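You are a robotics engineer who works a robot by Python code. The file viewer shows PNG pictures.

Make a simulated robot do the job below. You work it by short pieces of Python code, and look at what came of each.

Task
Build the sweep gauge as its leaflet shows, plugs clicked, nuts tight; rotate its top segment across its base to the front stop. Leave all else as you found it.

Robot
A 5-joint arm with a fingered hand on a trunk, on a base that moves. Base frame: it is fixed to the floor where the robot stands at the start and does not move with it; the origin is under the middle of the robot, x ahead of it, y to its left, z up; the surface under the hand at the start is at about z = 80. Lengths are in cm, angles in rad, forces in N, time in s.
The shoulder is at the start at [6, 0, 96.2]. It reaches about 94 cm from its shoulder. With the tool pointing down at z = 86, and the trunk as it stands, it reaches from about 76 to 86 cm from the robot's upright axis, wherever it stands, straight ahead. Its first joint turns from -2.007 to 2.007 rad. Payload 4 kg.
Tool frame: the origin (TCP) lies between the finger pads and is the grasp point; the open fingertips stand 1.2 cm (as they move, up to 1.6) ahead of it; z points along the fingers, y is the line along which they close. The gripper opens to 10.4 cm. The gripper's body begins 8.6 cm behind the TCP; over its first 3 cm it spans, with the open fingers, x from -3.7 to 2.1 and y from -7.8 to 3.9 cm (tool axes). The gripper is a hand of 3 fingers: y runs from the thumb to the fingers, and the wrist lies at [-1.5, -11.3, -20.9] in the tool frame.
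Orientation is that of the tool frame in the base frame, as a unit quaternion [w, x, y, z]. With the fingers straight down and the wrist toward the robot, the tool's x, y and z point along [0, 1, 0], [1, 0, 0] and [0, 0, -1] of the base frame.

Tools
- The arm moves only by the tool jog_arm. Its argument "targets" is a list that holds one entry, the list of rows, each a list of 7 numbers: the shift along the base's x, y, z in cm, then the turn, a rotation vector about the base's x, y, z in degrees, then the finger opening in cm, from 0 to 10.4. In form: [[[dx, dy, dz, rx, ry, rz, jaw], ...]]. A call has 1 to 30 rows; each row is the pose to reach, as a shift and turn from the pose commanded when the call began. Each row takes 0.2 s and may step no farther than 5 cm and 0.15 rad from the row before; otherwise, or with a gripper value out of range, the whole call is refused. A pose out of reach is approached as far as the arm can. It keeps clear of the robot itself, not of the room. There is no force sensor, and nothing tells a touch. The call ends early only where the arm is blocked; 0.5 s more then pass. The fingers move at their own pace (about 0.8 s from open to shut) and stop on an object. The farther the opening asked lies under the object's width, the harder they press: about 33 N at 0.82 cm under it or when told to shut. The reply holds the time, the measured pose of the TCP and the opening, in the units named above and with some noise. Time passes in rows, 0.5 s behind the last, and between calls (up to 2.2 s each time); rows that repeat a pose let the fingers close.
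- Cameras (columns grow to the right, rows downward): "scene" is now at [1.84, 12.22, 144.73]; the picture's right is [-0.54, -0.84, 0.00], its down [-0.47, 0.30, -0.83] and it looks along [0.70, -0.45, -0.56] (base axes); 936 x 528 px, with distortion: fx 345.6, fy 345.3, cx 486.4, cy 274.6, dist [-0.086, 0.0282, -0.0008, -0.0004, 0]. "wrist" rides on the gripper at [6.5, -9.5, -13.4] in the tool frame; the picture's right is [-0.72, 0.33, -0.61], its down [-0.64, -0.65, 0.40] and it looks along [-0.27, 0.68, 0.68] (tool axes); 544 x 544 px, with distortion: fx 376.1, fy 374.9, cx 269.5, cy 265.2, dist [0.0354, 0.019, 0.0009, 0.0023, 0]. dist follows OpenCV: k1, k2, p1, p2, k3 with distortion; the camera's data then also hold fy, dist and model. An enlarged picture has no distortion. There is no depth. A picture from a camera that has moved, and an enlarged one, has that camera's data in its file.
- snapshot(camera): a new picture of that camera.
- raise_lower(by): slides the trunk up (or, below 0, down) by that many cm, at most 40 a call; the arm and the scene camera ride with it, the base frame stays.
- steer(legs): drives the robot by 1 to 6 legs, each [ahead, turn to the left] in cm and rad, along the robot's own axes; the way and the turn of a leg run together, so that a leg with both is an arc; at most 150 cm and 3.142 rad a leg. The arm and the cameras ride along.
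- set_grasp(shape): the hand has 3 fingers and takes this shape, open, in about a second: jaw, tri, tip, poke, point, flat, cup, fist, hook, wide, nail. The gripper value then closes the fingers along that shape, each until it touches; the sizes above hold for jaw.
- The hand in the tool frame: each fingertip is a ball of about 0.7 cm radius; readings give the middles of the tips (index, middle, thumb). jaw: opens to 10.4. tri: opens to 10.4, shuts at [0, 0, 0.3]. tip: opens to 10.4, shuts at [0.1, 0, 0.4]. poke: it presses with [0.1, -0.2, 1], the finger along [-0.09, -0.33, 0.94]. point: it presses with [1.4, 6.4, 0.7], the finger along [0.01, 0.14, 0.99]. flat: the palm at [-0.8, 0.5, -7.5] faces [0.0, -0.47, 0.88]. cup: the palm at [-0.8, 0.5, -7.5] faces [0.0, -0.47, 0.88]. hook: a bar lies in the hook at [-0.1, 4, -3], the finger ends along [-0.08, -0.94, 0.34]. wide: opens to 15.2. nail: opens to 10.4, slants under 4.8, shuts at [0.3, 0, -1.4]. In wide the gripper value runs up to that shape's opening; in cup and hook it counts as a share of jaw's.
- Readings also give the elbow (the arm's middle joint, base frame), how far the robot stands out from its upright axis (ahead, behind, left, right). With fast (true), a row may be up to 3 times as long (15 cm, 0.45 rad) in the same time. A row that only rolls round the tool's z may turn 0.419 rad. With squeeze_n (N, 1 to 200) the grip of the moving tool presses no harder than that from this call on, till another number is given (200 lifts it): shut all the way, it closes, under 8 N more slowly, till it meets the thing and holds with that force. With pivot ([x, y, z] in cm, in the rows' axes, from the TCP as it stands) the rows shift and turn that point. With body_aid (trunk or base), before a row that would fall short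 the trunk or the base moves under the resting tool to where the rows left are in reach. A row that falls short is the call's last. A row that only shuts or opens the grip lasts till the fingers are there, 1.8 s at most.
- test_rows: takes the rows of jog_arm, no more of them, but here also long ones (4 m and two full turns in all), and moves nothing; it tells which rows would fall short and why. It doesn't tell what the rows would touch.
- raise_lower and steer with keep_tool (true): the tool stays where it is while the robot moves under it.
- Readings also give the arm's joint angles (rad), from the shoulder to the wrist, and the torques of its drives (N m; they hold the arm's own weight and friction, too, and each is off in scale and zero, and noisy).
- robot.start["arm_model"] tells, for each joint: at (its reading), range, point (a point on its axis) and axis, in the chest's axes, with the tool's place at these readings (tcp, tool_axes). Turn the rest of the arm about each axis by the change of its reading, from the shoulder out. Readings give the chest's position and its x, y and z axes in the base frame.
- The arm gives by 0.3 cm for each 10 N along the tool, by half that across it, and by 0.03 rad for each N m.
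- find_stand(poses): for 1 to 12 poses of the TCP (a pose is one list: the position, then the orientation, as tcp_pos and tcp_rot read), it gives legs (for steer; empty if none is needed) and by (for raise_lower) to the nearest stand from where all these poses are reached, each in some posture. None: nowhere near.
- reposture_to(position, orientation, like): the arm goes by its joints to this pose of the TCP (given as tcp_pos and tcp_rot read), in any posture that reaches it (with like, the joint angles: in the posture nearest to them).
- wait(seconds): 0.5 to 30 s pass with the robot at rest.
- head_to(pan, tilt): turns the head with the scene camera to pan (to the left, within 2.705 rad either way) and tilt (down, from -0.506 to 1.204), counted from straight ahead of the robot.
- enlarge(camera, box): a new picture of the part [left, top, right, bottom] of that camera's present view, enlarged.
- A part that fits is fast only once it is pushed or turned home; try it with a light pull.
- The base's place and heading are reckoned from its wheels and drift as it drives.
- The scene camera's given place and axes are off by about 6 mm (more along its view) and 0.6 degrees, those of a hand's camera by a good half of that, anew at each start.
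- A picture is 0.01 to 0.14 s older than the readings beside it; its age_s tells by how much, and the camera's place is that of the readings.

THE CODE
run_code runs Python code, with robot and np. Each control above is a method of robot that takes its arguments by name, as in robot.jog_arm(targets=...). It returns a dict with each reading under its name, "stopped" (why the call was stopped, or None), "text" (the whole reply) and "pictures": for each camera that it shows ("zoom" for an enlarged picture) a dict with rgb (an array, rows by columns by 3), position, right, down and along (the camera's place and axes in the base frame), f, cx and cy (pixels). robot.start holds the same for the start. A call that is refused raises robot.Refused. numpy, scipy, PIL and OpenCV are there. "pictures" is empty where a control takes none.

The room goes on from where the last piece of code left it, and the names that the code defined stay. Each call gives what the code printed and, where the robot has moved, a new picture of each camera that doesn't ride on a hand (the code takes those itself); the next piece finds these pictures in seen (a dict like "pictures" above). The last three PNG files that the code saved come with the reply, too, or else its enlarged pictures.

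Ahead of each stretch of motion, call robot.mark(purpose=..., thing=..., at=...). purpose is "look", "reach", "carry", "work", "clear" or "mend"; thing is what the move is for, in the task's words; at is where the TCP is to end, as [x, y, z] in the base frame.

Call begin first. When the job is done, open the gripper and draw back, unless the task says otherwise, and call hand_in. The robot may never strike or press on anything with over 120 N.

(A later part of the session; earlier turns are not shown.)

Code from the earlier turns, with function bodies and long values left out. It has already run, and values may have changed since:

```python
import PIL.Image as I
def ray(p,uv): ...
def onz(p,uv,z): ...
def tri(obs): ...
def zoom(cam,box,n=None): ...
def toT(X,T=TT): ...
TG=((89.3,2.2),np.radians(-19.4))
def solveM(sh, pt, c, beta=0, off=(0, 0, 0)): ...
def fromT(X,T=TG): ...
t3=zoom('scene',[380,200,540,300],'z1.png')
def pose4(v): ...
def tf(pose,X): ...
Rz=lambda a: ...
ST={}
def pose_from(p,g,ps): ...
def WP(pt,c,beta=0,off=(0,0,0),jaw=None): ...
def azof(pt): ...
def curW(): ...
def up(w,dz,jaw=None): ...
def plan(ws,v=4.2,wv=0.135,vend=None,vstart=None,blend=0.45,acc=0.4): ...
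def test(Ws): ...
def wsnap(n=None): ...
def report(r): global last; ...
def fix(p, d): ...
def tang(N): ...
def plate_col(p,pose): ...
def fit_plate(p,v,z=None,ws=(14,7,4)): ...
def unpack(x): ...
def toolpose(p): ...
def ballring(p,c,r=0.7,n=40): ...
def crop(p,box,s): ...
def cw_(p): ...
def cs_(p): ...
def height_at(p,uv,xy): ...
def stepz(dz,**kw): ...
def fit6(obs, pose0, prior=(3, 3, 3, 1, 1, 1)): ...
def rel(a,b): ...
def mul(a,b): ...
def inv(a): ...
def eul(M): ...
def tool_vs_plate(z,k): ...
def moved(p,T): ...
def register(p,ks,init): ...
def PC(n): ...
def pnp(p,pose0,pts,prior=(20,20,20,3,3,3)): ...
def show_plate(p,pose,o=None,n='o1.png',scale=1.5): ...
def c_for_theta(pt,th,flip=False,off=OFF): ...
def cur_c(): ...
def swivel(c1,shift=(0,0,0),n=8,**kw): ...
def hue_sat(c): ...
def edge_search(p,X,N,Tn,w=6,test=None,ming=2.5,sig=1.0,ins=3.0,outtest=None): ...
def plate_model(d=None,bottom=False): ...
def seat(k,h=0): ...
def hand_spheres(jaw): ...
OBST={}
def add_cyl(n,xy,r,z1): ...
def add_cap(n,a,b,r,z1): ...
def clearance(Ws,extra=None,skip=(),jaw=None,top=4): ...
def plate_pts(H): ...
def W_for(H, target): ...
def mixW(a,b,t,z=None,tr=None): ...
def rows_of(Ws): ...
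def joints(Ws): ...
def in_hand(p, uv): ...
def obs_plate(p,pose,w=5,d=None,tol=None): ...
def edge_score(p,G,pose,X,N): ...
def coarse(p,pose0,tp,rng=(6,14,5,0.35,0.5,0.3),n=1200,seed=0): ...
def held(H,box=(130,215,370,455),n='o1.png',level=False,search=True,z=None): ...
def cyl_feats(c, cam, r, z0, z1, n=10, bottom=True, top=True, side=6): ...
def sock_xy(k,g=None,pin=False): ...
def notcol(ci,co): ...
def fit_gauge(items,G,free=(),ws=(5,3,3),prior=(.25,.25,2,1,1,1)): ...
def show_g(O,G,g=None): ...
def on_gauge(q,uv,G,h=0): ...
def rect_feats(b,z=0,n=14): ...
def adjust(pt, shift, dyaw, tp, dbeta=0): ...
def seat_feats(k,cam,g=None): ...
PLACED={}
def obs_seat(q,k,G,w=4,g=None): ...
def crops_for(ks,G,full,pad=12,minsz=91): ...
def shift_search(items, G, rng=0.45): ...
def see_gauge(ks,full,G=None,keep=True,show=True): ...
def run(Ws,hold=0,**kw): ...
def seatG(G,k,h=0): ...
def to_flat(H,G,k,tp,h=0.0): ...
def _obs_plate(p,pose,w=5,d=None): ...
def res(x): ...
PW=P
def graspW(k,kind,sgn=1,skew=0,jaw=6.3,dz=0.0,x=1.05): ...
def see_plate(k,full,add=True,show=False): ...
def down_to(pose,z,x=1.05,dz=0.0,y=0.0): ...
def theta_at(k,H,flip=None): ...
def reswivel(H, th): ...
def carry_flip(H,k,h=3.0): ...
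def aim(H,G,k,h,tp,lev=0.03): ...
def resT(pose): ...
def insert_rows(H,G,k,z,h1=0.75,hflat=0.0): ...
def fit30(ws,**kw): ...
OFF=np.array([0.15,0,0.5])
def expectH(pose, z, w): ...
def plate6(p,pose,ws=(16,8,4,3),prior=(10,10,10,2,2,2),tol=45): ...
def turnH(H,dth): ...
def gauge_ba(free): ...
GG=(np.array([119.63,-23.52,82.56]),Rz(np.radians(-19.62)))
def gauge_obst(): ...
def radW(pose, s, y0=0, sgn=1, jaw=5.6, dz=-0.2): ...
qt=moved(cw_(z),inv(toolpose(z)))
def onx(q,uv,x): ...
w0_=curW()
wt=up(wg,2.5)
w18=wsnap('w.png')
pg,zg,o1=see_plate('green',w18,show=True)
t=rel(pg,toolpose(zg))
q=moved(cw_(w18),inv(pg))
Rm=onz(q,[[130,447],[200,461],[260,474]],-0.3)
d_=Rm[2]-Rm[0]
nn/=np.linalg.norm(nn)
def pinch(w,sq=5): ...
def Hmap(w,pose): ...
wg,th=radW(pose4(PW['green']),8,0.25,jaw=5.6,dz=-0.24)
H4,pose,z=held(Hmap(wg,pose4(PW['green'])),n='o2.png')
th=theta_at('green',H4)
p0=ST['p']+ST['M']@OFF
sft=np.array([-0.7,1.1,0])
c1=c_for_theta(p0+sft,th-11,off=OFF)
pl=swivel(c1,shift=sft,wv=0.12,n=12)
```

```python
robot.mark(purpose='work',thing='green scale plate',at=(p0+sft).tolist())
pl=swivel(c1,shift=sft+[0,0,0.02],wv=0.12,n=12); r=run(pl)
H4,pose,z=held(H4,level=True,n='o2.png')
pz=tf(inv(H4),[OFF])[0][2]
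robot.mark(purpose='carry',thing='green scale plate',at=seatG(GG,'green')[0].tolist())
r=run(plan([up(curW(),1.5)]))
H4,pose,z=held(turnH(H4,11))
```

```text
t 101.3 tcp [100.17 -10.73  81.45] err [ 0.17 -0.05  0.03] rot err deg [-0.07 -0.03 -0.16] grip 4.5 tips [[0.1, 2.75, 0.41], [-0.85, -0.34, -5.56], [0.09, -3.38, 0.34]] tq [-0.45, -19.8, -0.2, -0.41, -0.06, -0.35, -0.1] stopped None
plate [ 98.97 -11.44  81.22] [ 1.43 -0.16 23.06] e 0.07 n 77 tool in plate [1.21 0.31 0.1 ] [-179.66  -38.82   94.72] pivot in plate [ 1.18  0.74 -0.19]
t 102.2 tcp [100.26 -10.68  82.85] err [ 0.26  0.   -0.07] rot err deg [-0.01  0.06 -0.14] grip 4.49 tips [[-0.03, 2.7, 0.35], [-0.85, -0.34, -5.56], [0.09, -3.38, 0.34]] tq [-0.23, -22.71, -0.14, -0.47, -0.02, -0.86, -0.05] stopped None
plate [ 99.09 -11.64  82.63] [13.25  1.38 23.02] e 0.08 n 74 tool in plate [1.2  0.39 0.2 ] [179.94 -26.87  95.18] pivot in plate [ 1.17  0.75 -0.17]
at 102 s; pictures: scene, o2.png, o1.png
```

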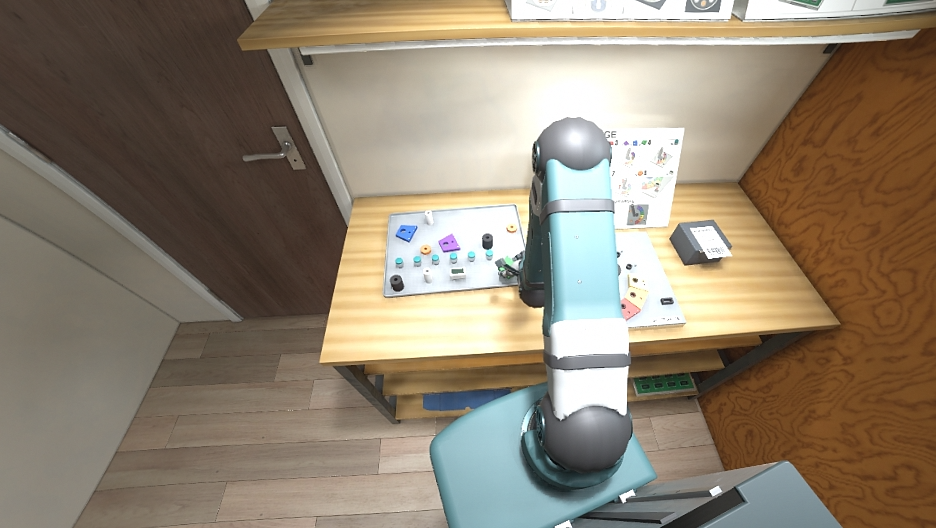

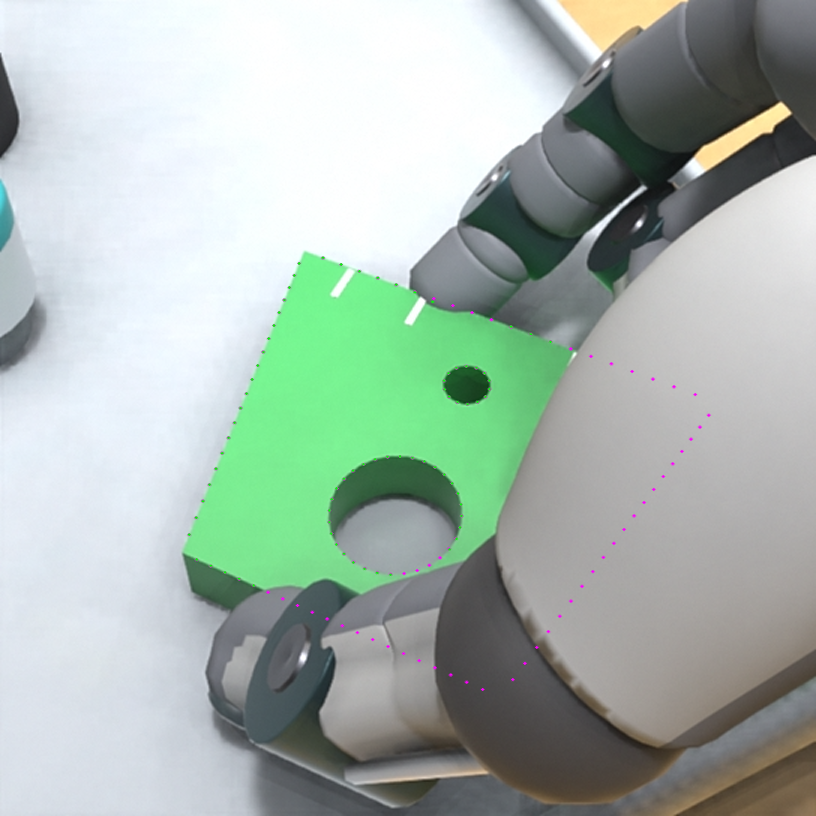

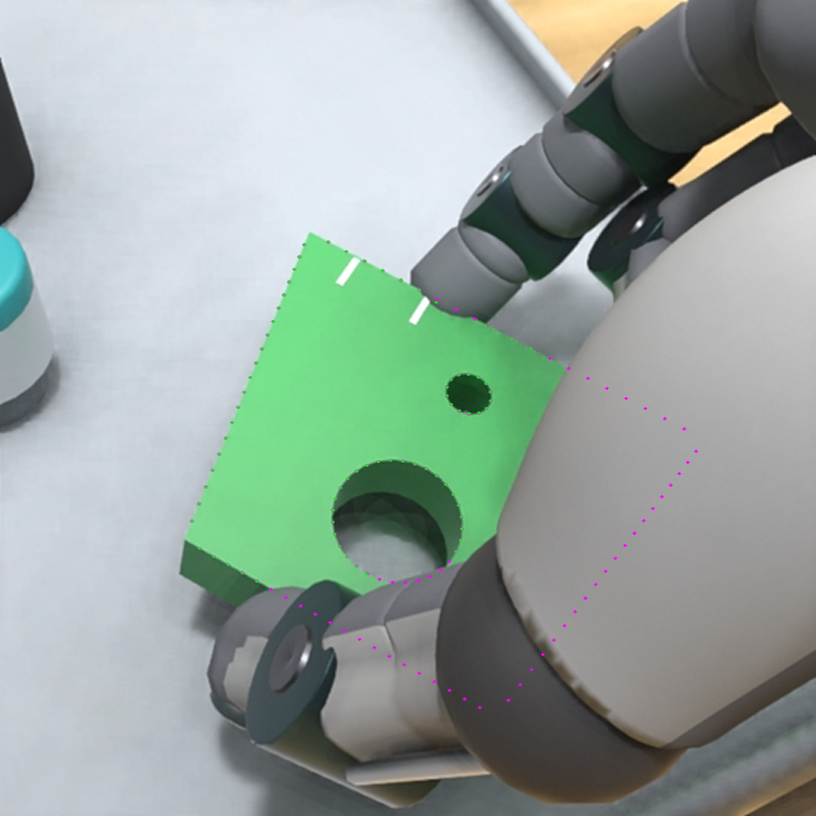

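```python
def carry(H,k,h=1.9,zc=97.5):
    w0_=curW(); wt=W_for(H,seatG(GG,k,h)); wt[5]=0
    pl,fast=fit30([mixW(w0_,wt,0,91,0.3),mixW(w0_,wt,0.2,zc,0.8),mixW(w0_,wt,0.97,zc,1),up(wt,3),wt],vend=0.6); clearance(pl,plate_pts(H),jaw=4.6); joints(pl); return pl
pl=carry(H4,'green'); r=run(pl)
w19=wsnap('w.png'); H4,pose,z=held(H4)
```

```text
tilt at target [3.59 0.32 0.02]
clear: [('lower', (1.3, 15, 1)), ('plug6', (3.4, 0, 49)), ('studR', (4.5, 5, 44)), ('top', (5.0, 15, 4))]
q min [ 0.31  0.37  2.04 -0.91  0.77] max [ 0.95  0.82  2.4  -0.33  0.94] D 32.1..42.7
t 105.9 tcp [132.4  -24.53  85.76] err [0.11 0.19 0.1 ] rot err deg [ 0.05  0.29 -0.16] grip 4.47 tips [[-0.03, 2.7, 0.35], [-0.93, -0.22, -5.68], [-0.14, -3.37, 0.33]] tq [-0.02, -25.83, -0.18, -2.1, -0.03, -0.74, -0.06] stopped None
plate [131.16 -24.99  85.35] [ 3.64 -0.32 -6.79] e 0.05 n 72 tool in plate [1.19 0.44 0.26] [-179.13  -26.73   94.24] pivot in plate [ 1.16  0.8  -0.12]
at 106 s; pictures: scene, w.png, o1.png
```

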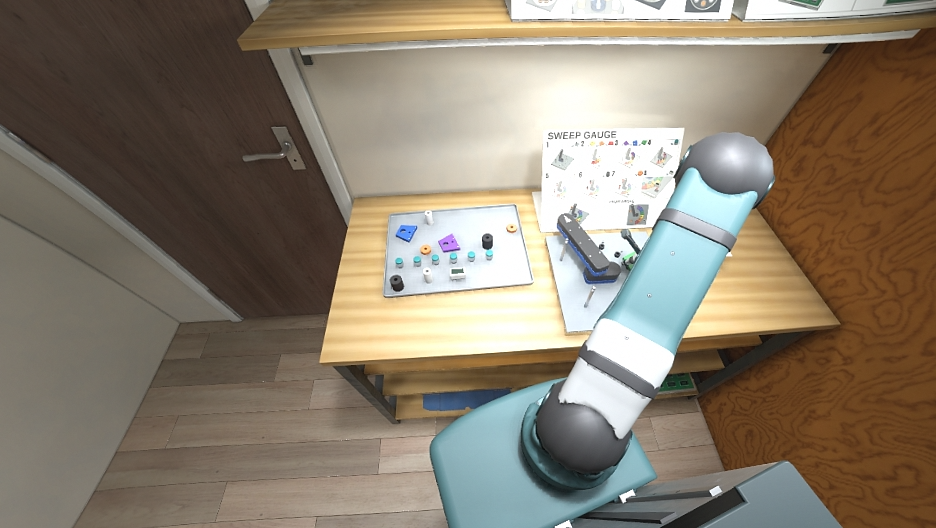

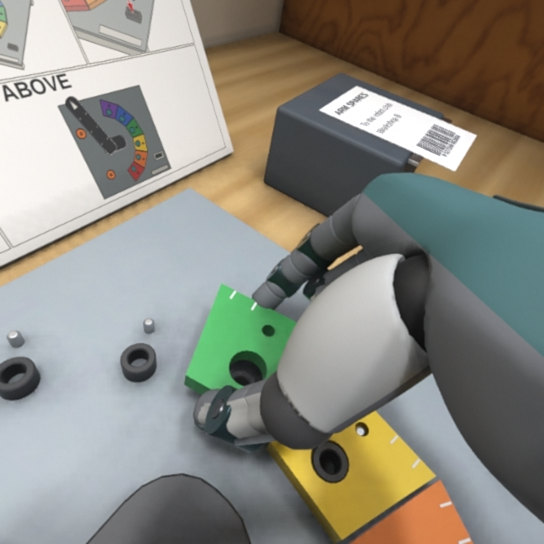

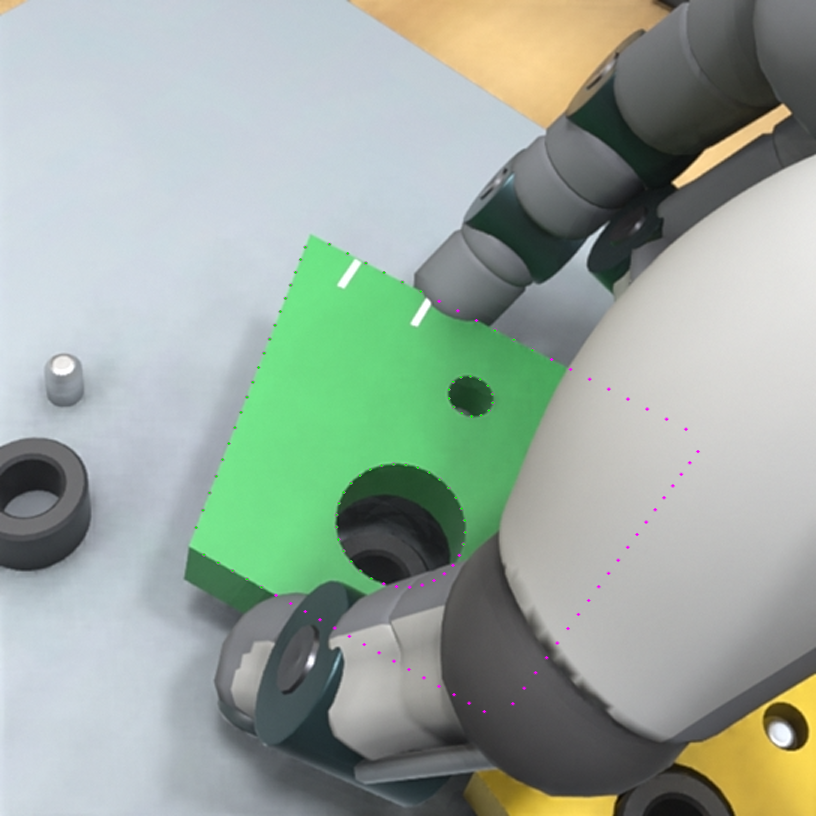

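```python
def place(H,k,marks,full,z,G=None,hpre=1.3):
    G=see_gauge(marks,full,G,show=False,keep=False)
    for i in range(3):
        pt,sh,dy=aim(H,G,k,hpre,toolpose(z))
        if np.linalg.norm(sh[:2])<0.07 and abs(dy)<1.2: break
        wt=adjust(pt,sh,dy,toolpose(z)); run([mixW(curW(),wt,0.6),wt])
        full=wsnap(); H,pose,z=held(H,n=None); G=see_gauge(marks,full,G,show=False,keep=False)
    r=run(insert_rows(H,G,k,z,h1=0.72))
    full=wsnap('w.png'); H,pose,z=held(H,level=True); G=see_gauge(marks,full,G,show=False,keep=False); aim(H,G,k,0,toolpose(z))
    return H,G,z
H4,G20,z=place(H4,'green',['blue','purple','top yellow'],w19,z)
```

```text
gauge [119.71 -23.44  82.57] [ -0.09   0.09 -19.66] e 0.23 n [110, 94, 18] sd [0.034, 0.046, 0.014, 0.002, 0.003, 0.009]
in seat axes: hole [ 0.04 -0.05  1.82] pin hole [ 0.04 -0.03  1.84] angles [ 3.71 -0.43  0.37]
in seat axes: hole [ 0.04 -0.05  1.82] pin hole [ 0.04 -0.03  1.84] angles [ 3.71 -0.43  0.37]
t 107.6 tcp [132.39 -24.59  83.97] err [0.13 0.04 0.2 ] rot err deg [-0.22 -0.    0.13] grip 4.47 tips [[-0.03, 2.7, 0.35], [-0.93, -0.22, -5.68], [-0.14, -3.37, 0.33]] tq [-0.98, -23.08, -0.24, -2.07, -0.02, -0.54, -0.04] stopped None
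plate [131.19 -24.93  83.62] [ 2.24 -0.49 -6.8 ] e 0.09 n 70 tool in plate [1.21 0.42 0.23] [-179.27  -28.61   94.24] pivot in plate [ 1.17  0.79 -0.14]
gauge [119.77 -23.46  82.63] [ -0.06   0.18 -19.62] e 0.24 n [109, 64, 15] sd [0.034, 0.043, 0.016, 0.002, 0.003, 0.008]
in seat axes: hole [ 0.02 -0.01  0.06] pin hole [ 0.02 -0.    0.08] angles [ 2.25 -0.67  0.32]
at 108 s; pictures: scene, w.png, o1.png
```

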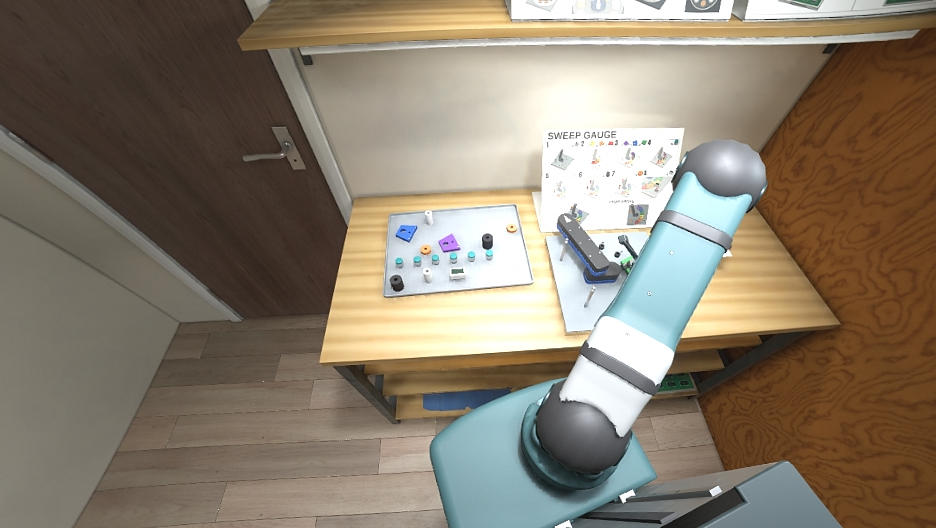

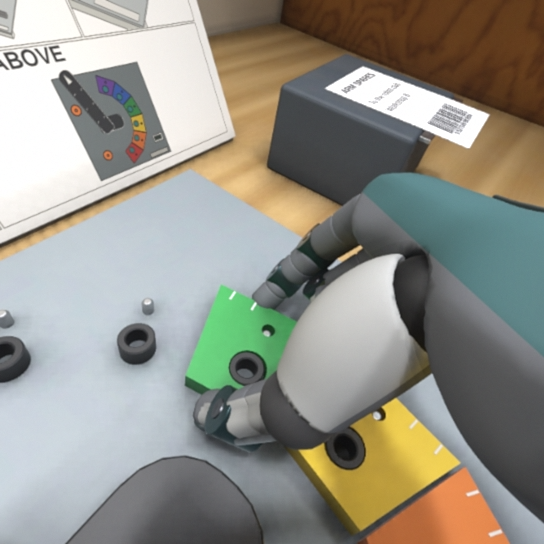

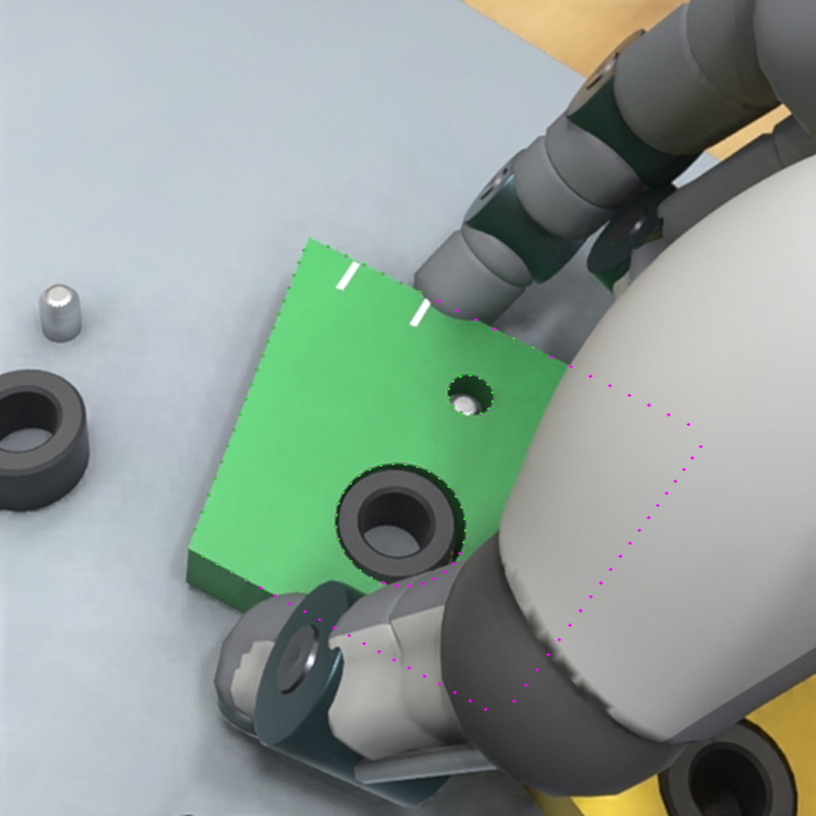

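```python
PLACED['green']=seatG((np.zeros(3),np.eye(3)),'green')
q=moved(cw_(w18),(PW['green'][:3]-pg[0],np.eye(3)))
F=onz(q,[[0,429],[260,479]],81.05); Rr=onz(q,[[318,440],[320,135]],81.05); Bk=onz(q,[[130,3],[310,115]],81.05)
ext=lambda a,b,l0,l1:(a-(b-a)/np.linalg.norm(b-a)*l0,b+(b-a)/np.linalg.norm(b-a)*l1)
add_cap('rimF',*ext(F[0],F[1],28,2),0.3,81.1); add_cap('rimR',*ext(Rr[0],Rr[1],2,2),0.3,81.1); add_cap('rimB',*ext(Bk[0],Bk[1],25,1),0.3,81.1)
print(toT(F,TG),toT(Rr,TG),toT(Bk,TG))
def tanW(pose,s,sgn=1,jaw=6.3,dz=-0.2,x=1.05):
    c=eul(pose[1])[2]+90*sgn+s; pt=tf(pose,[[x,0,dz]])[0]+0.12*np.array([np.cos(np.radians(c)),np.sin(np.radians(c)),0])
    return WP(pt,c,off=OFF,jaw=jaw),solveM(ST['sh'],pt,c,0,OFF)[2]
def sim_swivel(w,pose,th1,sft,flip=False,n=10,jaw=5):
    M=pose_from(w[:3],w[3],w[4]); p0=w[:3]+M@OFF; c0=np.degrees(np.arctan2(M[1,1],M[0,1])); c1=c_for_theta(p0+sft,th1,flip,OFF); c1+=360*round((c0-c1)/360)
    Ws=[];Ps=[]
    for t in np.linspace(0,1,n):
        Ws.append(WP(p0+np.array(sft)*t,c0+(c1-c0)*t,off=OFF,jaw=jaw)); Q=Rz(np.radians(c1-c0)*t); Ps.append((p0+np.array(sft)*t+Q@(pose[0]-p0),Q@pose[1]))
    best={}
    for w_,P_ in zip(Ws,Ps):
        X=plate_pts(P_)
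        for n_,(t,a,b,rr,z1) in OBST.items():
            ab=b-a; s=np.clip(((X[:,:2]-a)@ab)/(ab@ab+1e-9),0,1); best[n_]=min(best.get(n_,99),round(float((np.linalg.norm(X[:,:2]-a-s[:,None]*ab,axis=1)-rr).min()),1))
    print(' turn %.0f plate clear'%(c1-c0),sorted(best.items(),key=lambda x:x[1])[:3]); clearance(Ws); joints(Ws); return Ps[-1]
Pp=pose4(PW['purple']); w,th=tanW(Pp,-6); print('purple',th); clearance([w])
P1=sim_swivel(w,Pp,36,np.array([3.5,5,0]),jaw=5.2)
w,th=radW(P1,7,-0.4); print('regrasp',th); clearance([w]); th2=radW(seatG(GG,'purple'),6,-0.4)[1]; sim_swivel(w,P1,th2+11,np.zeros(3),jaw=4.6)
Pb=pose4(PW['blue']); w,th=radW(Pb,-8,0.45,sgn=-1); print('blue',th); clearance([w]); joints([w])
spot=fromT([14.3,-7.6,81.15])[0]; c=c_for_theta(spot,th,True,OFF); wf=WP(spot,c,off=OFF,jaw=4.6); Hb=Hmap(w,Pb); Pf=mul((wf[:3],pose_from(wf[:3],wf[3],wf[4])),Hb); print(spot,eul(Pf[1]))
P2=sim_swivel(wf,Pf,-21,np.zeros(3),True,jaw=4.6); w,th=radW(P2,0); print('regrasp',th,'seat',radW(seatG(GG,'blue'),0)[1]); clearance([w]); joints([w])
```

```text
[[  7.66 -14.13  81.05]
 [ 18.02 -13.76  81.05]] [[ 21.05 -11.43  81.05]
 [ 19.85  15.86  81.05]] [[ 0.86 17.56 81.05]
 [18.52 18.19 81.05]]
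purple -1.3539138074181518
clear: [('plug4', (0.3, 0, 1)), ('plug3', (3.5, 0, 1)), ('plug5', (3.6, 0, 1)), ('display', (4.2, 0, 1))]
 turn 40 plate clear [('nut2', 2.8), ('plug4', 3.1), ('plug3', 3.4)]
clear: [('plug4', (0.9, 0, 1)), ('spacer1', (1.5, 9, 7)), ('plug3', (3.7, 0, 1)), ('plug5', (4.0, 0, 1))]
q min [-0.01  0.98  1.52 -0.34 -0.88] max [-0.    1.07  1.62 -0.07  0.04] D 53.3..55.6
regrasp -30.752286093015055
clear: [('roller1', (4.2, 0, 11)), ('rimB', (4.6, 0, 6)), ('plug5', (5.4, 0, 12)), ('plug4', (5.6, 0, 4))]
 turn 56 plate clear [('spacer1', 3.4), ('rimB', 5.3), ('nut2', 6.5)]
clear: [('spacer1', (2.3, 9, 7)), ('roller1', (4.2, 0, 11)), ('rimB', (4.4, 4, 6)), ('plug5', (5.4, 0, 12))]
q min [ 0.02  1.07  1.37 -0.31 -0.42] max [0.07 1.08 1.57 0.04 0.78] D 54.4..58.4
blue 30.483727906915224
clear: [('nut2', (3.4, 0, 1)), ('spacer1', (5.0, 0, 0)), ('spacer2', (5.0, 0, 15)), ('roller2', (5.0, 0, 15))]
q min [-0.2   1.18  1.24 -0.09 -0.77] max [-0.2   1.18  1.24 -0.09 -0.77] D 60.8..60.8
[100.26  -9.72  81.15] [ -0.     0.   113.53]
 turn -54 plate clear [('plug6', 1.0), ('rimR', 2.5), ('rimF', 2.8)]
clear: [('plug6', (1.6, 0, 0)), ('rimF', (1.8, 6, 6)), ('leaf1', (2.3, 0, 15)), ('rimR', (3.0, 0, 6))]
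q min [ 0.16  1.2   0.82  1.47 -3.01] max [0.26 1.37 1.12 1.76 3.13] D 62.8..66.6
regrasp -8.073291705295247 seat -15.062013865547277
clear: [('rimF', (1.9, 0, 1)), ('rimR', (4.1, 0, 6)), ('plug6', (4.2, 0, 5)), ('roller1', (5.2, 0, 6))]
q min [ 0.28  0.81  2.11 -0.44  0.23] max [ 0.28  0.81  2.11 -0.44  0.23] D 40.7..40.7
at 108 s; pictures: none, as the robot has not moved
```

```python
def hand_spheres(jaw):
    w=jaw/2+0.85
    S=[((0,-w,0.5),.8),((0,-w*0.85-1.35,-1.6),1.1),((0,-w*0.6-2.2,-3.1),1.05),((0,-w*0.4-3.0,-4.55),1.3),((0,-4.3,-7.5),2.3),((0,w-.15,0.5),.75),((0,w+.65,-0.65),.95),((0,w*0.7+2.8,-2.6),1.05),((0,w*0.35+3.2,-5.5),1.2),((-1,0,-5),1.2),
       ((-.8,1.5,-10),2.8),((-.8,-2,-10.5),2.9),((-.8,-5,-11),2.9),((-1.5,-7,-15.3),4.6),((-1.5,-11.3,-20.9),5.5),((7,-10.2,-14.2),2.0),((3.5,-9,-15.5),1.3)]
    return np.array([s[0] for s in S],float),np.array([s[1] for s in S])
for x,jw in((1.05,6.0),(0.3,5.7),(-0.3,5.4)):
    for s in(0,-6):
        w,th=tanW(Pp,s,jaw=jw,x=x); print(x,s,round(th,1),end=' '); clearance([w],top=2)
```

```text
1.05 0 2.8 clear: [('plug4', (0.4, 0, 1)), ('plug5', (3.3, 0, 1))]
1.05 -6 -1.4 clear: [('plug4', (0.2, 0, 1)), ('plug3', (3.5, 0, 1))]
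0.3 0 2.4 clear: [('plug4', (0.3, 0, 1)), ('plug3', (3.1, 0, 1))]
0.3 -6 -1.8 clear: [('plug4', (0.2, 0, 1)), ('plug3', (2.8, 0, 1))]
-0.3 0 2.0 clear: [('plug4', (0.4, 0, 1)), ('plug3', (2.5, 0, 1))]
-0.3 -6 -2.2 clear: [('plug4', (0.4, 0, 1)), ('plug3', (2.2, 0, 1))]
at 108 s; pictures: none, as the robot has not moved
```

```python
wg,th=tanW(Pp,-3,jaw=5.9,x=0.6,dz=-0.2); wg[:2]+=0.2*np.array([np.cos(1.55),np.sin(1.55)])
robot.mark(purpose='clear',thing='green scale plate',at=(ST['p']+[0,0,8]).tolist())
wo=curW(); wo[5]=5.1; r=run([wo],hold=1)
robot.mark(purpose='reach',thing='purple scale plate',at=wg[:3].tolist())
w0_=curW(); wt=up(wg,3.0); a=mixW(w0_,wt,0,91,0.0); a[:2]+=[0.6,0]
pl,fast=fit30([a,mixW(w0_,wt,0.12,97,0.3),mixW(w0_,wt,0.9,96,1),up(wt,2.5),wt],vend=0.8); clearance(pl); joints(pl)
r=run(pl)
w21=wsnap('w.png'); pp_,zp,o1=see_plate('purple',w21,show=True); t=rel(pp_,toolpose(zp)); print('pivot in plate',tf(t,[OFF])[0],eul(t[1]))
```

```text
t 108.6 tcp [132.4  -24.68  83.8 ] err [ 0.14 -0.05  0.03] rot err deg [-0.38  0.05 -0.03] grip 4.97 tips [[0.03, 2.98, 0.43], [-0.93, -0.22, -5.68], [0.03, -3.51, 0.34]] tq [-0.14, -23.2, -0.06, -1.28, -0.05, -0.34, -0.15] stopped None
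clear: [('lower', (0.9, 0, 1)), ('plug4', (1.6, 18, 0)), ('studR', (3.7, 6, 0)), ('plug3', (3.9, 18, 0))]
q min [-0.02  0.44  1.63 -0.52 -0.01] max [0.95 0.91 2.15 0.05 0.78] D 39.7..53.0
t 112.9 tcp [87.34  5.53 84.49] err [-0.01 -0.   -0.16] rot err deg [-0.11 -0.11 -0.17] grip 6.06 tips [[-0.05, 3.57, 0.41], [-0.88, -0.42, -4.7], [0.02, -3.65, 0.34]] tq [-0.04, -28.46, -0.07, -3.72, -0.06, -0.58, -0.03] stopped None
purple seen-map [ 0.05  0.06 -0.17] [-0.18  0.11  0.13] e 0.09 n 96 tool by picture - cmd [-0.02  0.02 -0.21]
pivot in plate [0.54 0.27 2.76] [-179.94    0.62  176.8 ]
at 113 s; pictures: scene, w.png, o1.png
```

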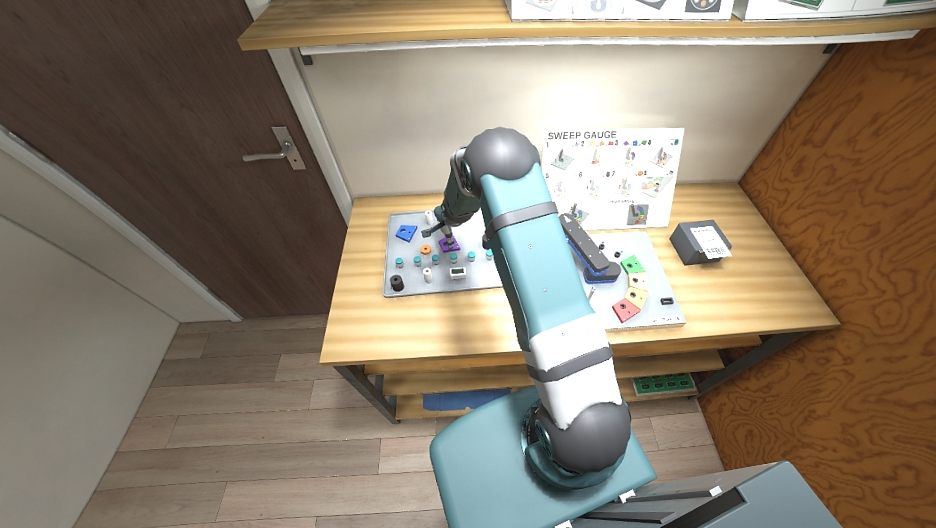

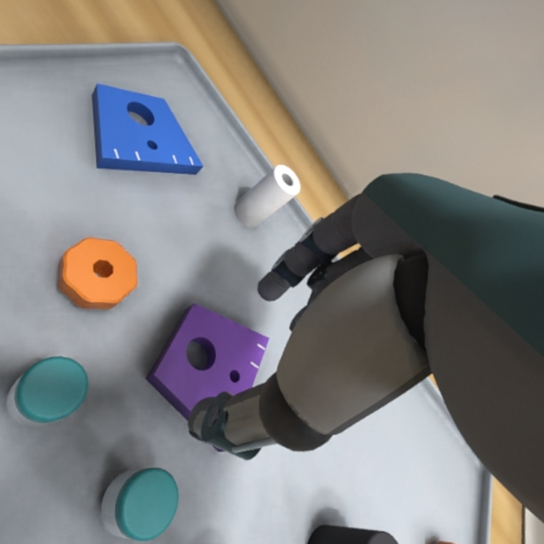

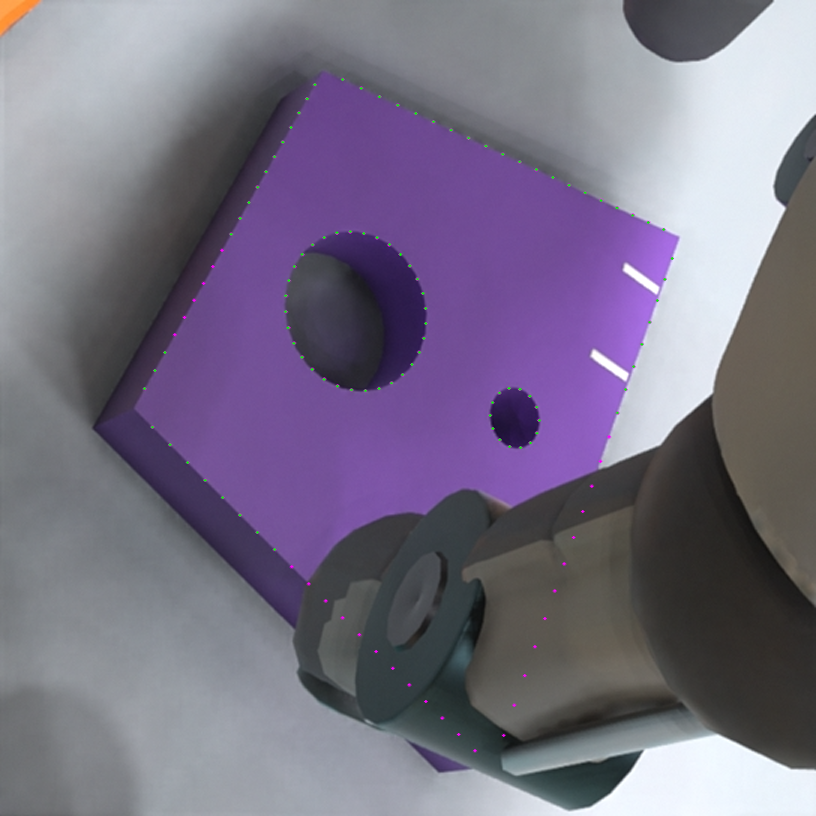

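```python
def tomap(p,pose,k):
    # picture put into the tray map by a plate seen in it
    P_=pose4(PW[k]); return moved(cw_(p),(P_[0]-pose[0],np.eye(3)))
A21={n:tomap(zoom('wrist',b),pp_,'purple') for n,b in dict(plug3=[0,340,100,440],plug4=[90,450,184,544],nut2=[50,225,146,321],spacer1=[222,150,313,241]).items()}
I.fromarray(np.vstack([np.hstack([A21['plug3']['rgb'],A21['plug4']['rgb']]),np.hstack([A21['nut2']['rgb'],A21['spacer1']['rgb']])]).astype('uint8')).save('o1.png')
m21=tomap(w21,pp_,'purple')
for z_ in(83.2,83.4,83.6): print(z_,onz(m21,[[147,503],[52,388]],z_),onz(cs_(t3),[[435,295],[341,303]],z_))
print(tri([(m21,[147,503]),(cs_(t3),[435,295])]),tri([(m21,[52,388]),(cs_(t3),[341,303])]),tri([(m21,[103,269]),(cs_(t3),[290,256])]),tri([(m21,[287,180]),(cs_(t3),[304,69])]))
clearance([wg])
```

```text
83.2 [[86.64 -1.37 83.2 ]
 [81.78  0.17 83.2 ]] [[86.73 -1.44 83.2 ]
 [81.83  0.1  83.2 ]]
83.4 [[86.56 -1.4  83.4 ]
 [81.77  0.12 83.4 ]] [[86.69 -1.59 83.4 ]
 [81.8  -0.05 83.4 ]]
83.6 [[86.48 -1.43 83.6 ]
 [81.75  0.07 83.6 ]] [[86.65 -1.75 83.6 ]
 [81.77 -0.21 83.6 ]]
(array([86.73, -1.35, 83.06]), [np.float64(0.02974598095091482), np.float64(0.029745980950945782)]) (array([81.82,  0.19, 83.09]), [np.float64(0.028096417439744347), np.float64(0.02809641743973403)]) (array([80.46,  5.51, 81.9 ]), [np.float64(0.0006634982032766119), np.float64(0.0006634982032756466)]) (array([85.31, 16.71, 84.53]), [np.float64(0.020450566446936977), np.float64(0.020450566446973076)])
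clear: [('plug4', (0.4, 0, 1)), ('plug3', (3.2, 0, 1)), ('spacer1', (3.5, 0, 7)), ('plug5', (3.9, 0, 1))]
at 113 s; pictures: o1.png
```

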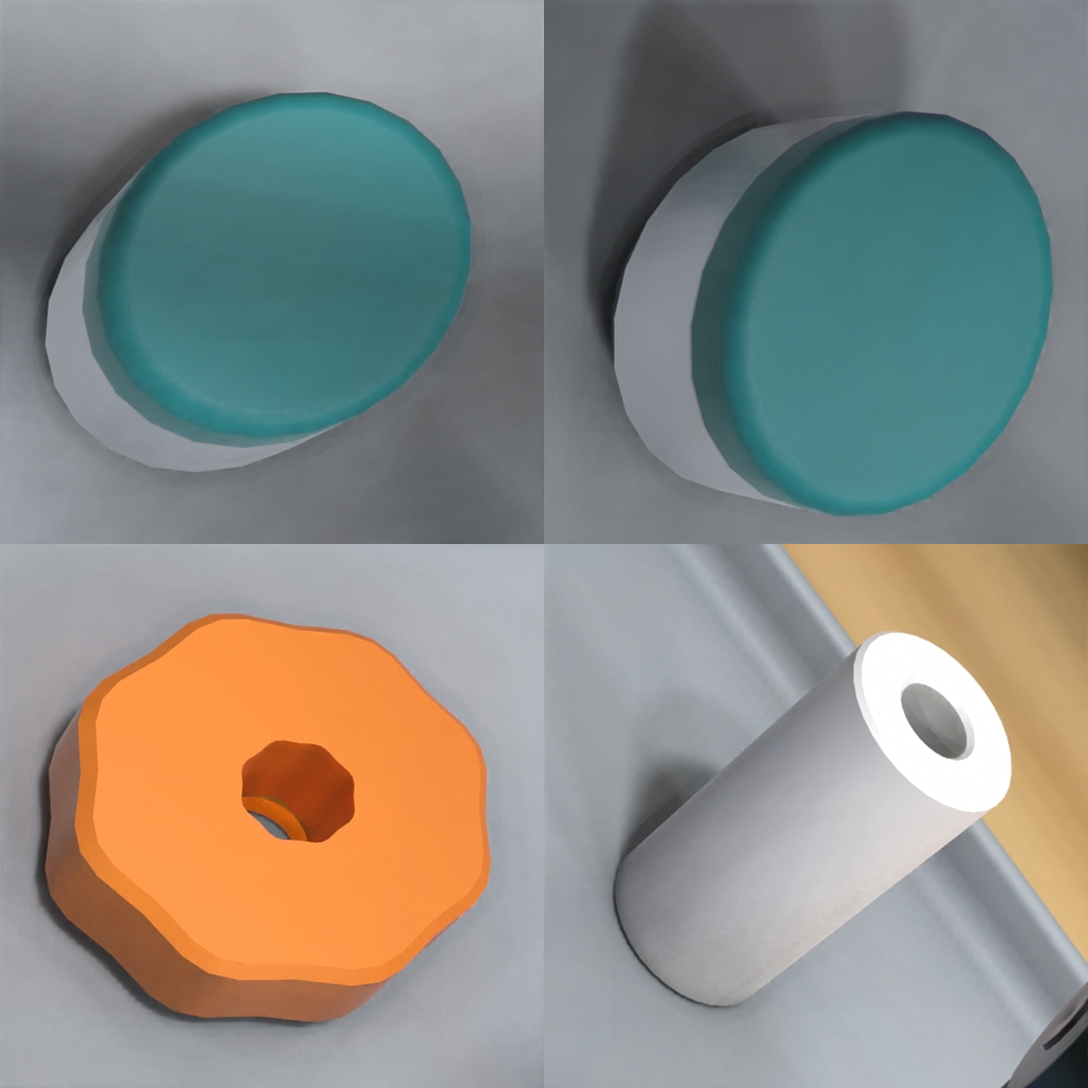

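```python
add_cyl('plug4',[86.7,-1.35],1.1,83.1); add_cyl('plug3',[81.8,0.19],1.1,83.1); add_cyl('nut2',[80.46,5.51],1.7,81.9); add_cyl('spacer1',[85.31,16.71],1.1,84.6)
wg[:2]+=[0,0.06]
r=pinch(wg); H5,pose,z=held(Hmap(wg,Pp),n='o2.png')
assert r['grip_width']>4.5
p0=ST['p']+ST['M']@OFF; sft=np.array([3.9,4.4,0]); c1=c_for_theta(p0+sft,34,off=OFF)
robot.mark(purpose='work',thing='purple scale plate',at=(p0+sft).tolist())
pl=swivel(c1,shift=sft,wv=0.12,n=12); clearance(pl,jaw=5.0); r=run(pl)
H5,pose,z=held(H5,level=True)
```

```text
t 114.5 tcp [87.47  5.66 81.62] err [ 0.12  0.07 -0.03] rot err deg [ 0.01  0.   -0.06] grip 5.11 tips [[-0.1, 3.12, 0.39], [-0.88, -0.42, -4.7], [-0.08, -3.47, 0.29]] tq [-0.27, -26.55, -0.23, -2.56, -0.04, -0.35, -0.04] stopped None
plate [86.58  5.45 81.32] [-0.13  0.14  1.1 ] e 0.08 n 73 tool in plate [0.72 0.19 0.3 ] [179.79   0.63 176.69] pivot in plate [ 0.58  0.2  -0.2 ]
clear: [('plug4', (1.0, 0, 1)), ('spacer1', (1.5, 8, 7)), ('plug3', (3.7, 0, 1)), ('plug5', (4.2, 0, 1))]
t 116.7 tcp [91.09  9.88 81.61] err [ 0.11 -0.03 -0.04] rot err deg [-0.11 -0.03 -0.19] grip 4.86 tips [[0.01, 3.0, 0.34], [-0.9, -0.26, -5.69], [0.0, -3.38, 0.3]] tq [0.04, -29.99, -0.17, -3.24, -0.01, -0.73, 0.01] stopped None
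plate [90.77  9.41 81.47] [-0.44 -6.44 35.66] e 0.14 n 59 tool in plate [0.57 0.25 0.14] [179.72  27.45 177.5 ] pivot in plate [ 0.66  0.24 -0.37]
at 117 s; pictures: scene, o2.png, o1.png
```

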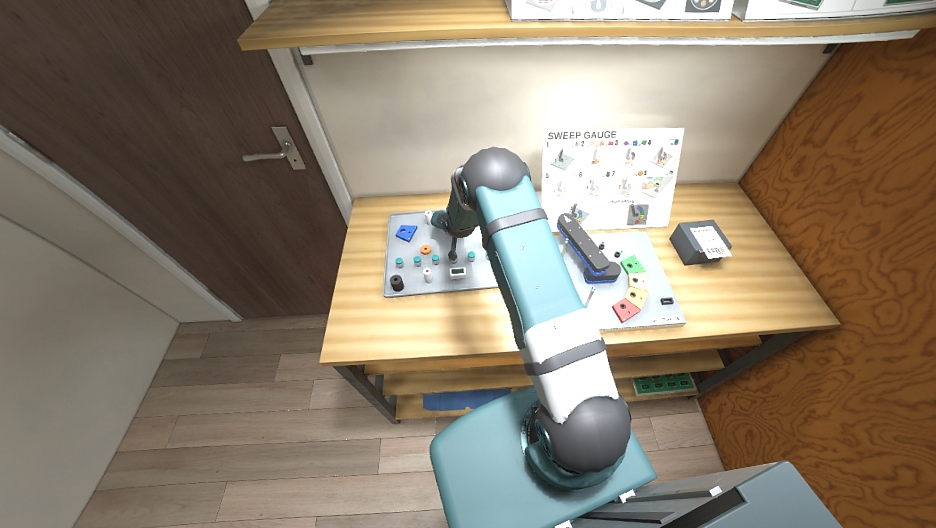

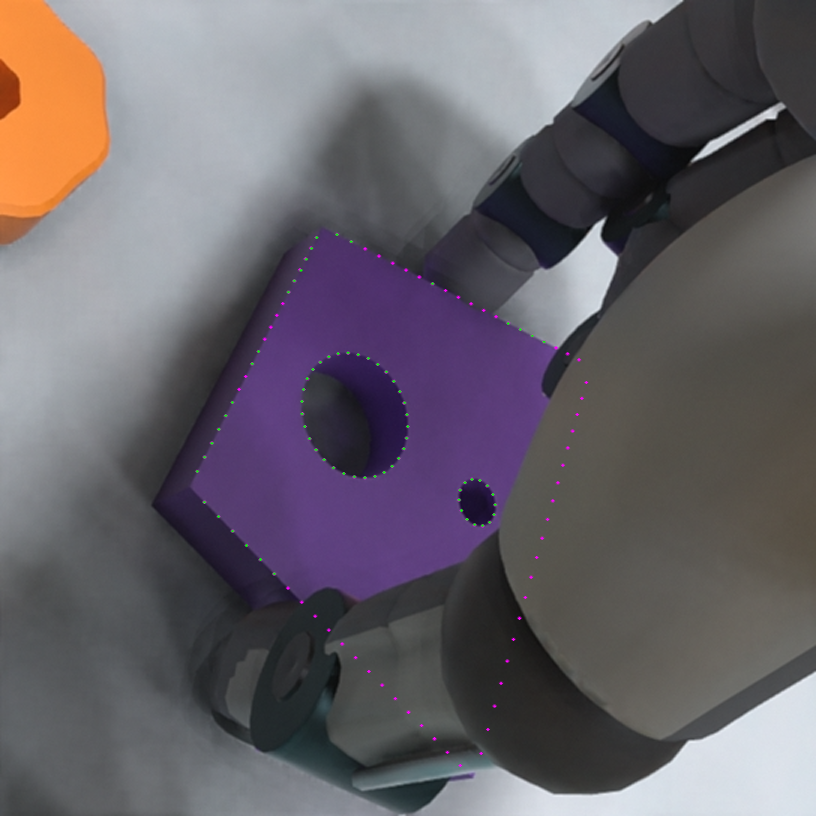

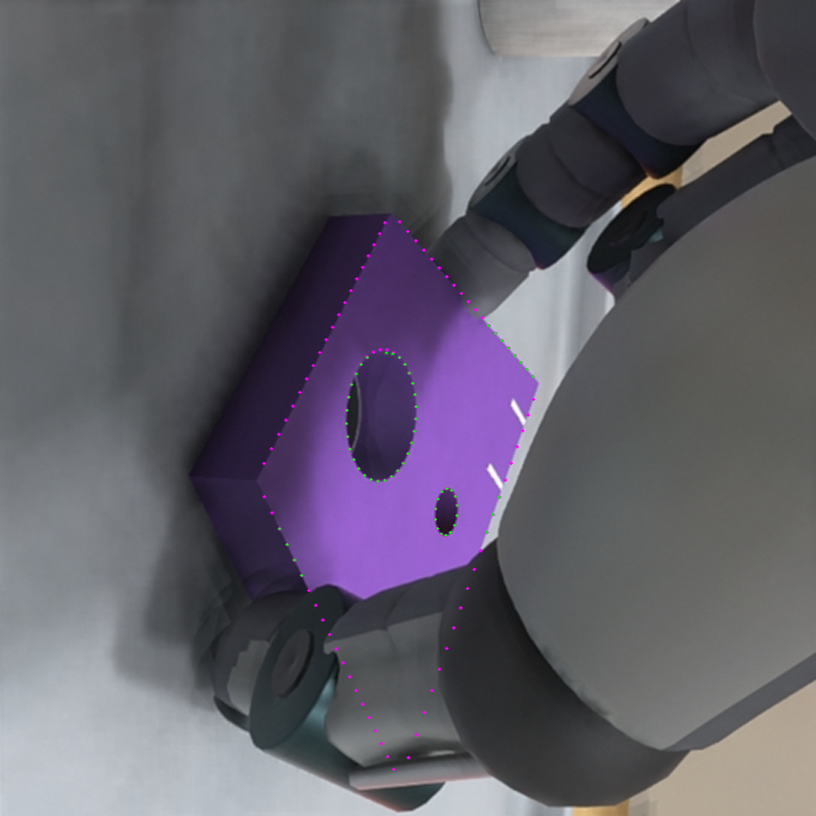

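```python
piv=tf(pose,[[0.66,0.24,-0.37]])[0]; yaw=np.radians(eul(pose[1])[2]); off_=ST['p']-toolpose(z)[0]
PW['purple']=np.array([pose[0][0]+off_[0]+0.05,pose[0][1]+off_[1]+0.03,81.35,yaw])
wg,th=radW(pose4(PW['purple']),6,-0.35,jaw=5.8,dz=-0.22); print(th)
robot.mark(purpose='reach',thing='purple scale plate',at=wg[:3].tolist())
wo=curW(); wo[5]=6.2; wt=up(wg,1.7)
r=run([wo,wo]+list(plan([up(wo,1.9),up(mixW(wo,wt,0.5),1.2),wt],vend=0.8)))
w22=wsnap('w.png'); pp_,zp,o1=see_plate('purple',w22,show=True); t=rel(pp_,toolpose(zp)); print('pivot in plate',tf(t,[OFF])[0],eul(t[1]))
```

```text
-39.29602038974762
t 121.8 tcp [91.84  9.73 83.01] err [-0.02  0.02 -0.11] rot err deg [-0.07 -0.21 -0.05] grip 5.9 tips [[0.03, 3.72, 0.43], [-0.85, -0.38, -4.73], [0.08, -3.68, 0.34]] tq [-0.09, -29.64, -0.1, -2.85, -0.02, -0.78, -0.04] stopped None
purple seen-map [ 0.25 -0.   -0.15] [-0.18 -0.01 -1.33] e 0.10 n 76 tool by picture - cmd [-0.04 -0.09 -0.19]
pivot in plate [0.76 0.11 1.44] [179.81 -39.29  97.58]
at 122 s; pictures: scene, w.png, o1.png
```

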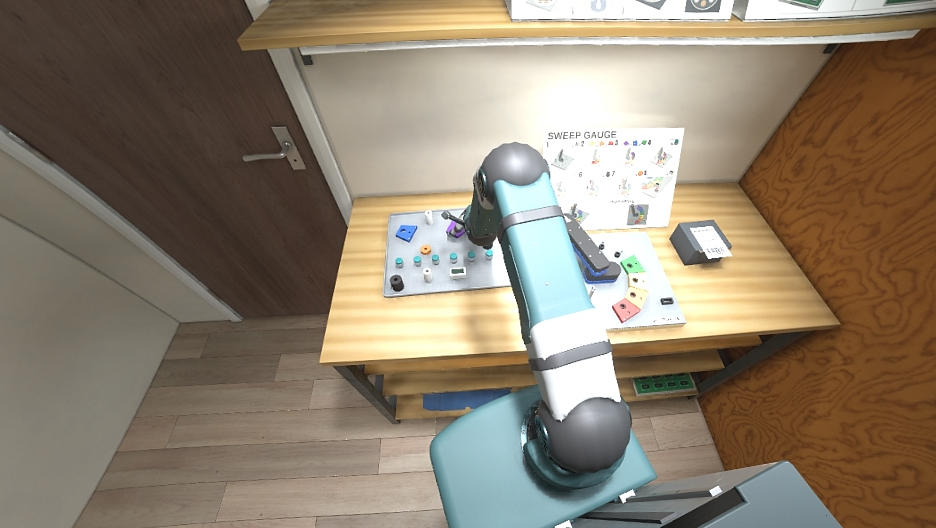

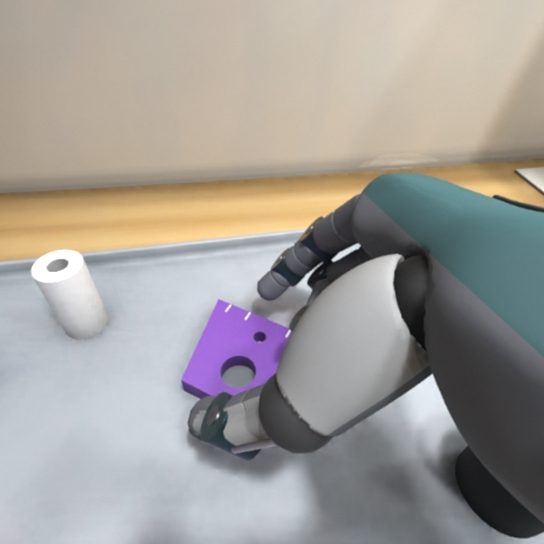

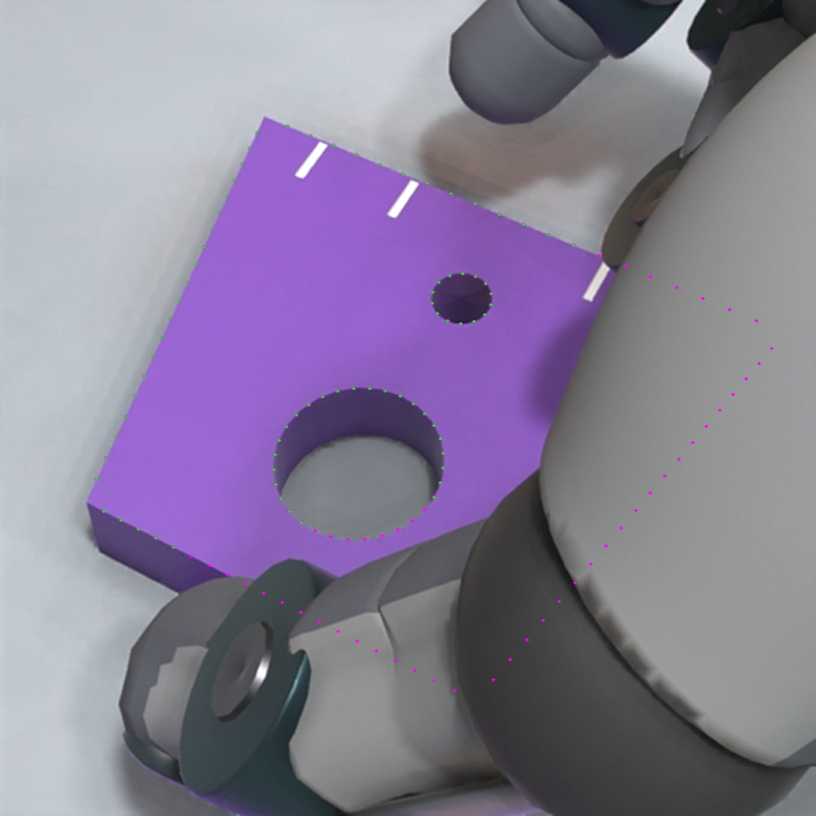

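```python
wg=wg.copy(); wg[:2]+=(pp_[1]@np.array([0.28,-0.1,0]))[:2]
Hg=expectH(pp_,zp,wg); r=pinch(wg); H5,pose,z=held(Hg,n='o2.png')
assert 4.3<r['grip_width']<5 and tf(inv(H5),[OFF])[0][2]<-0.1
th=theta_at('purple',H5); p0=ST['p']+ST['M']@OFF; sft=np.array([0.8,-0.8,0]); c1=c_for_theta(p0+sft,th+11.5,off=OFF); print(th)
robot.mark(purpose='work',thing='purple scale plate',at=(p0+sft).tolist())
pl=list(swivel(c1,shift=sft,wv=0.12,n=12)); clearance(pl,jaw=4.6)
r=run(pl); H5,pose,z=held(H5,level=True,n=None)
robot.mark(purpose='carry',thing='purple scale plate',at=seatG(GG,'purple')[0].tolist())
r=run(plan([up(curW(),1.5)]))
H5,pose,z=held(turnH(H5,-11))
```

```text
t 123.3 tcp [92.18  9.76 81.62] err [ 0.03 -0.03  0.2 ] rot err deg [ 0.08  0.05 -0.1 ] grip 4.69 tips [[0.01, 2.95, 0.37], [-0.85, -0.38, -4.73], [0.14, -3.28, 0.3]] tq [-0.02, -27.01, -0.11, -2.15, -0.04, -0.39, -0.15] stopped None
plate [91.18  9.43 81.22] [-0.07 -0.1  34.58] e 0.09 n 87 tool in plate [ 1.06 -0.43  0.25] [179.96 -39.25  96.77] pivot in plate [ 1.01  0.   -0.04]
Traceback (most recent call last):
  File "code79", line 4, in <module>
    assert 4.3<r['grip_width']<5 and tf(inv(H5),[OFF])[0][2]<-0.1
           ^^^^^^^^^^^^^^^^^^^^^^^^^^^^^^^^^^^^^^^^^^^^^^^^^^^^^^
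AssertionError
at 123 s; pictures: scene, o2.png
```

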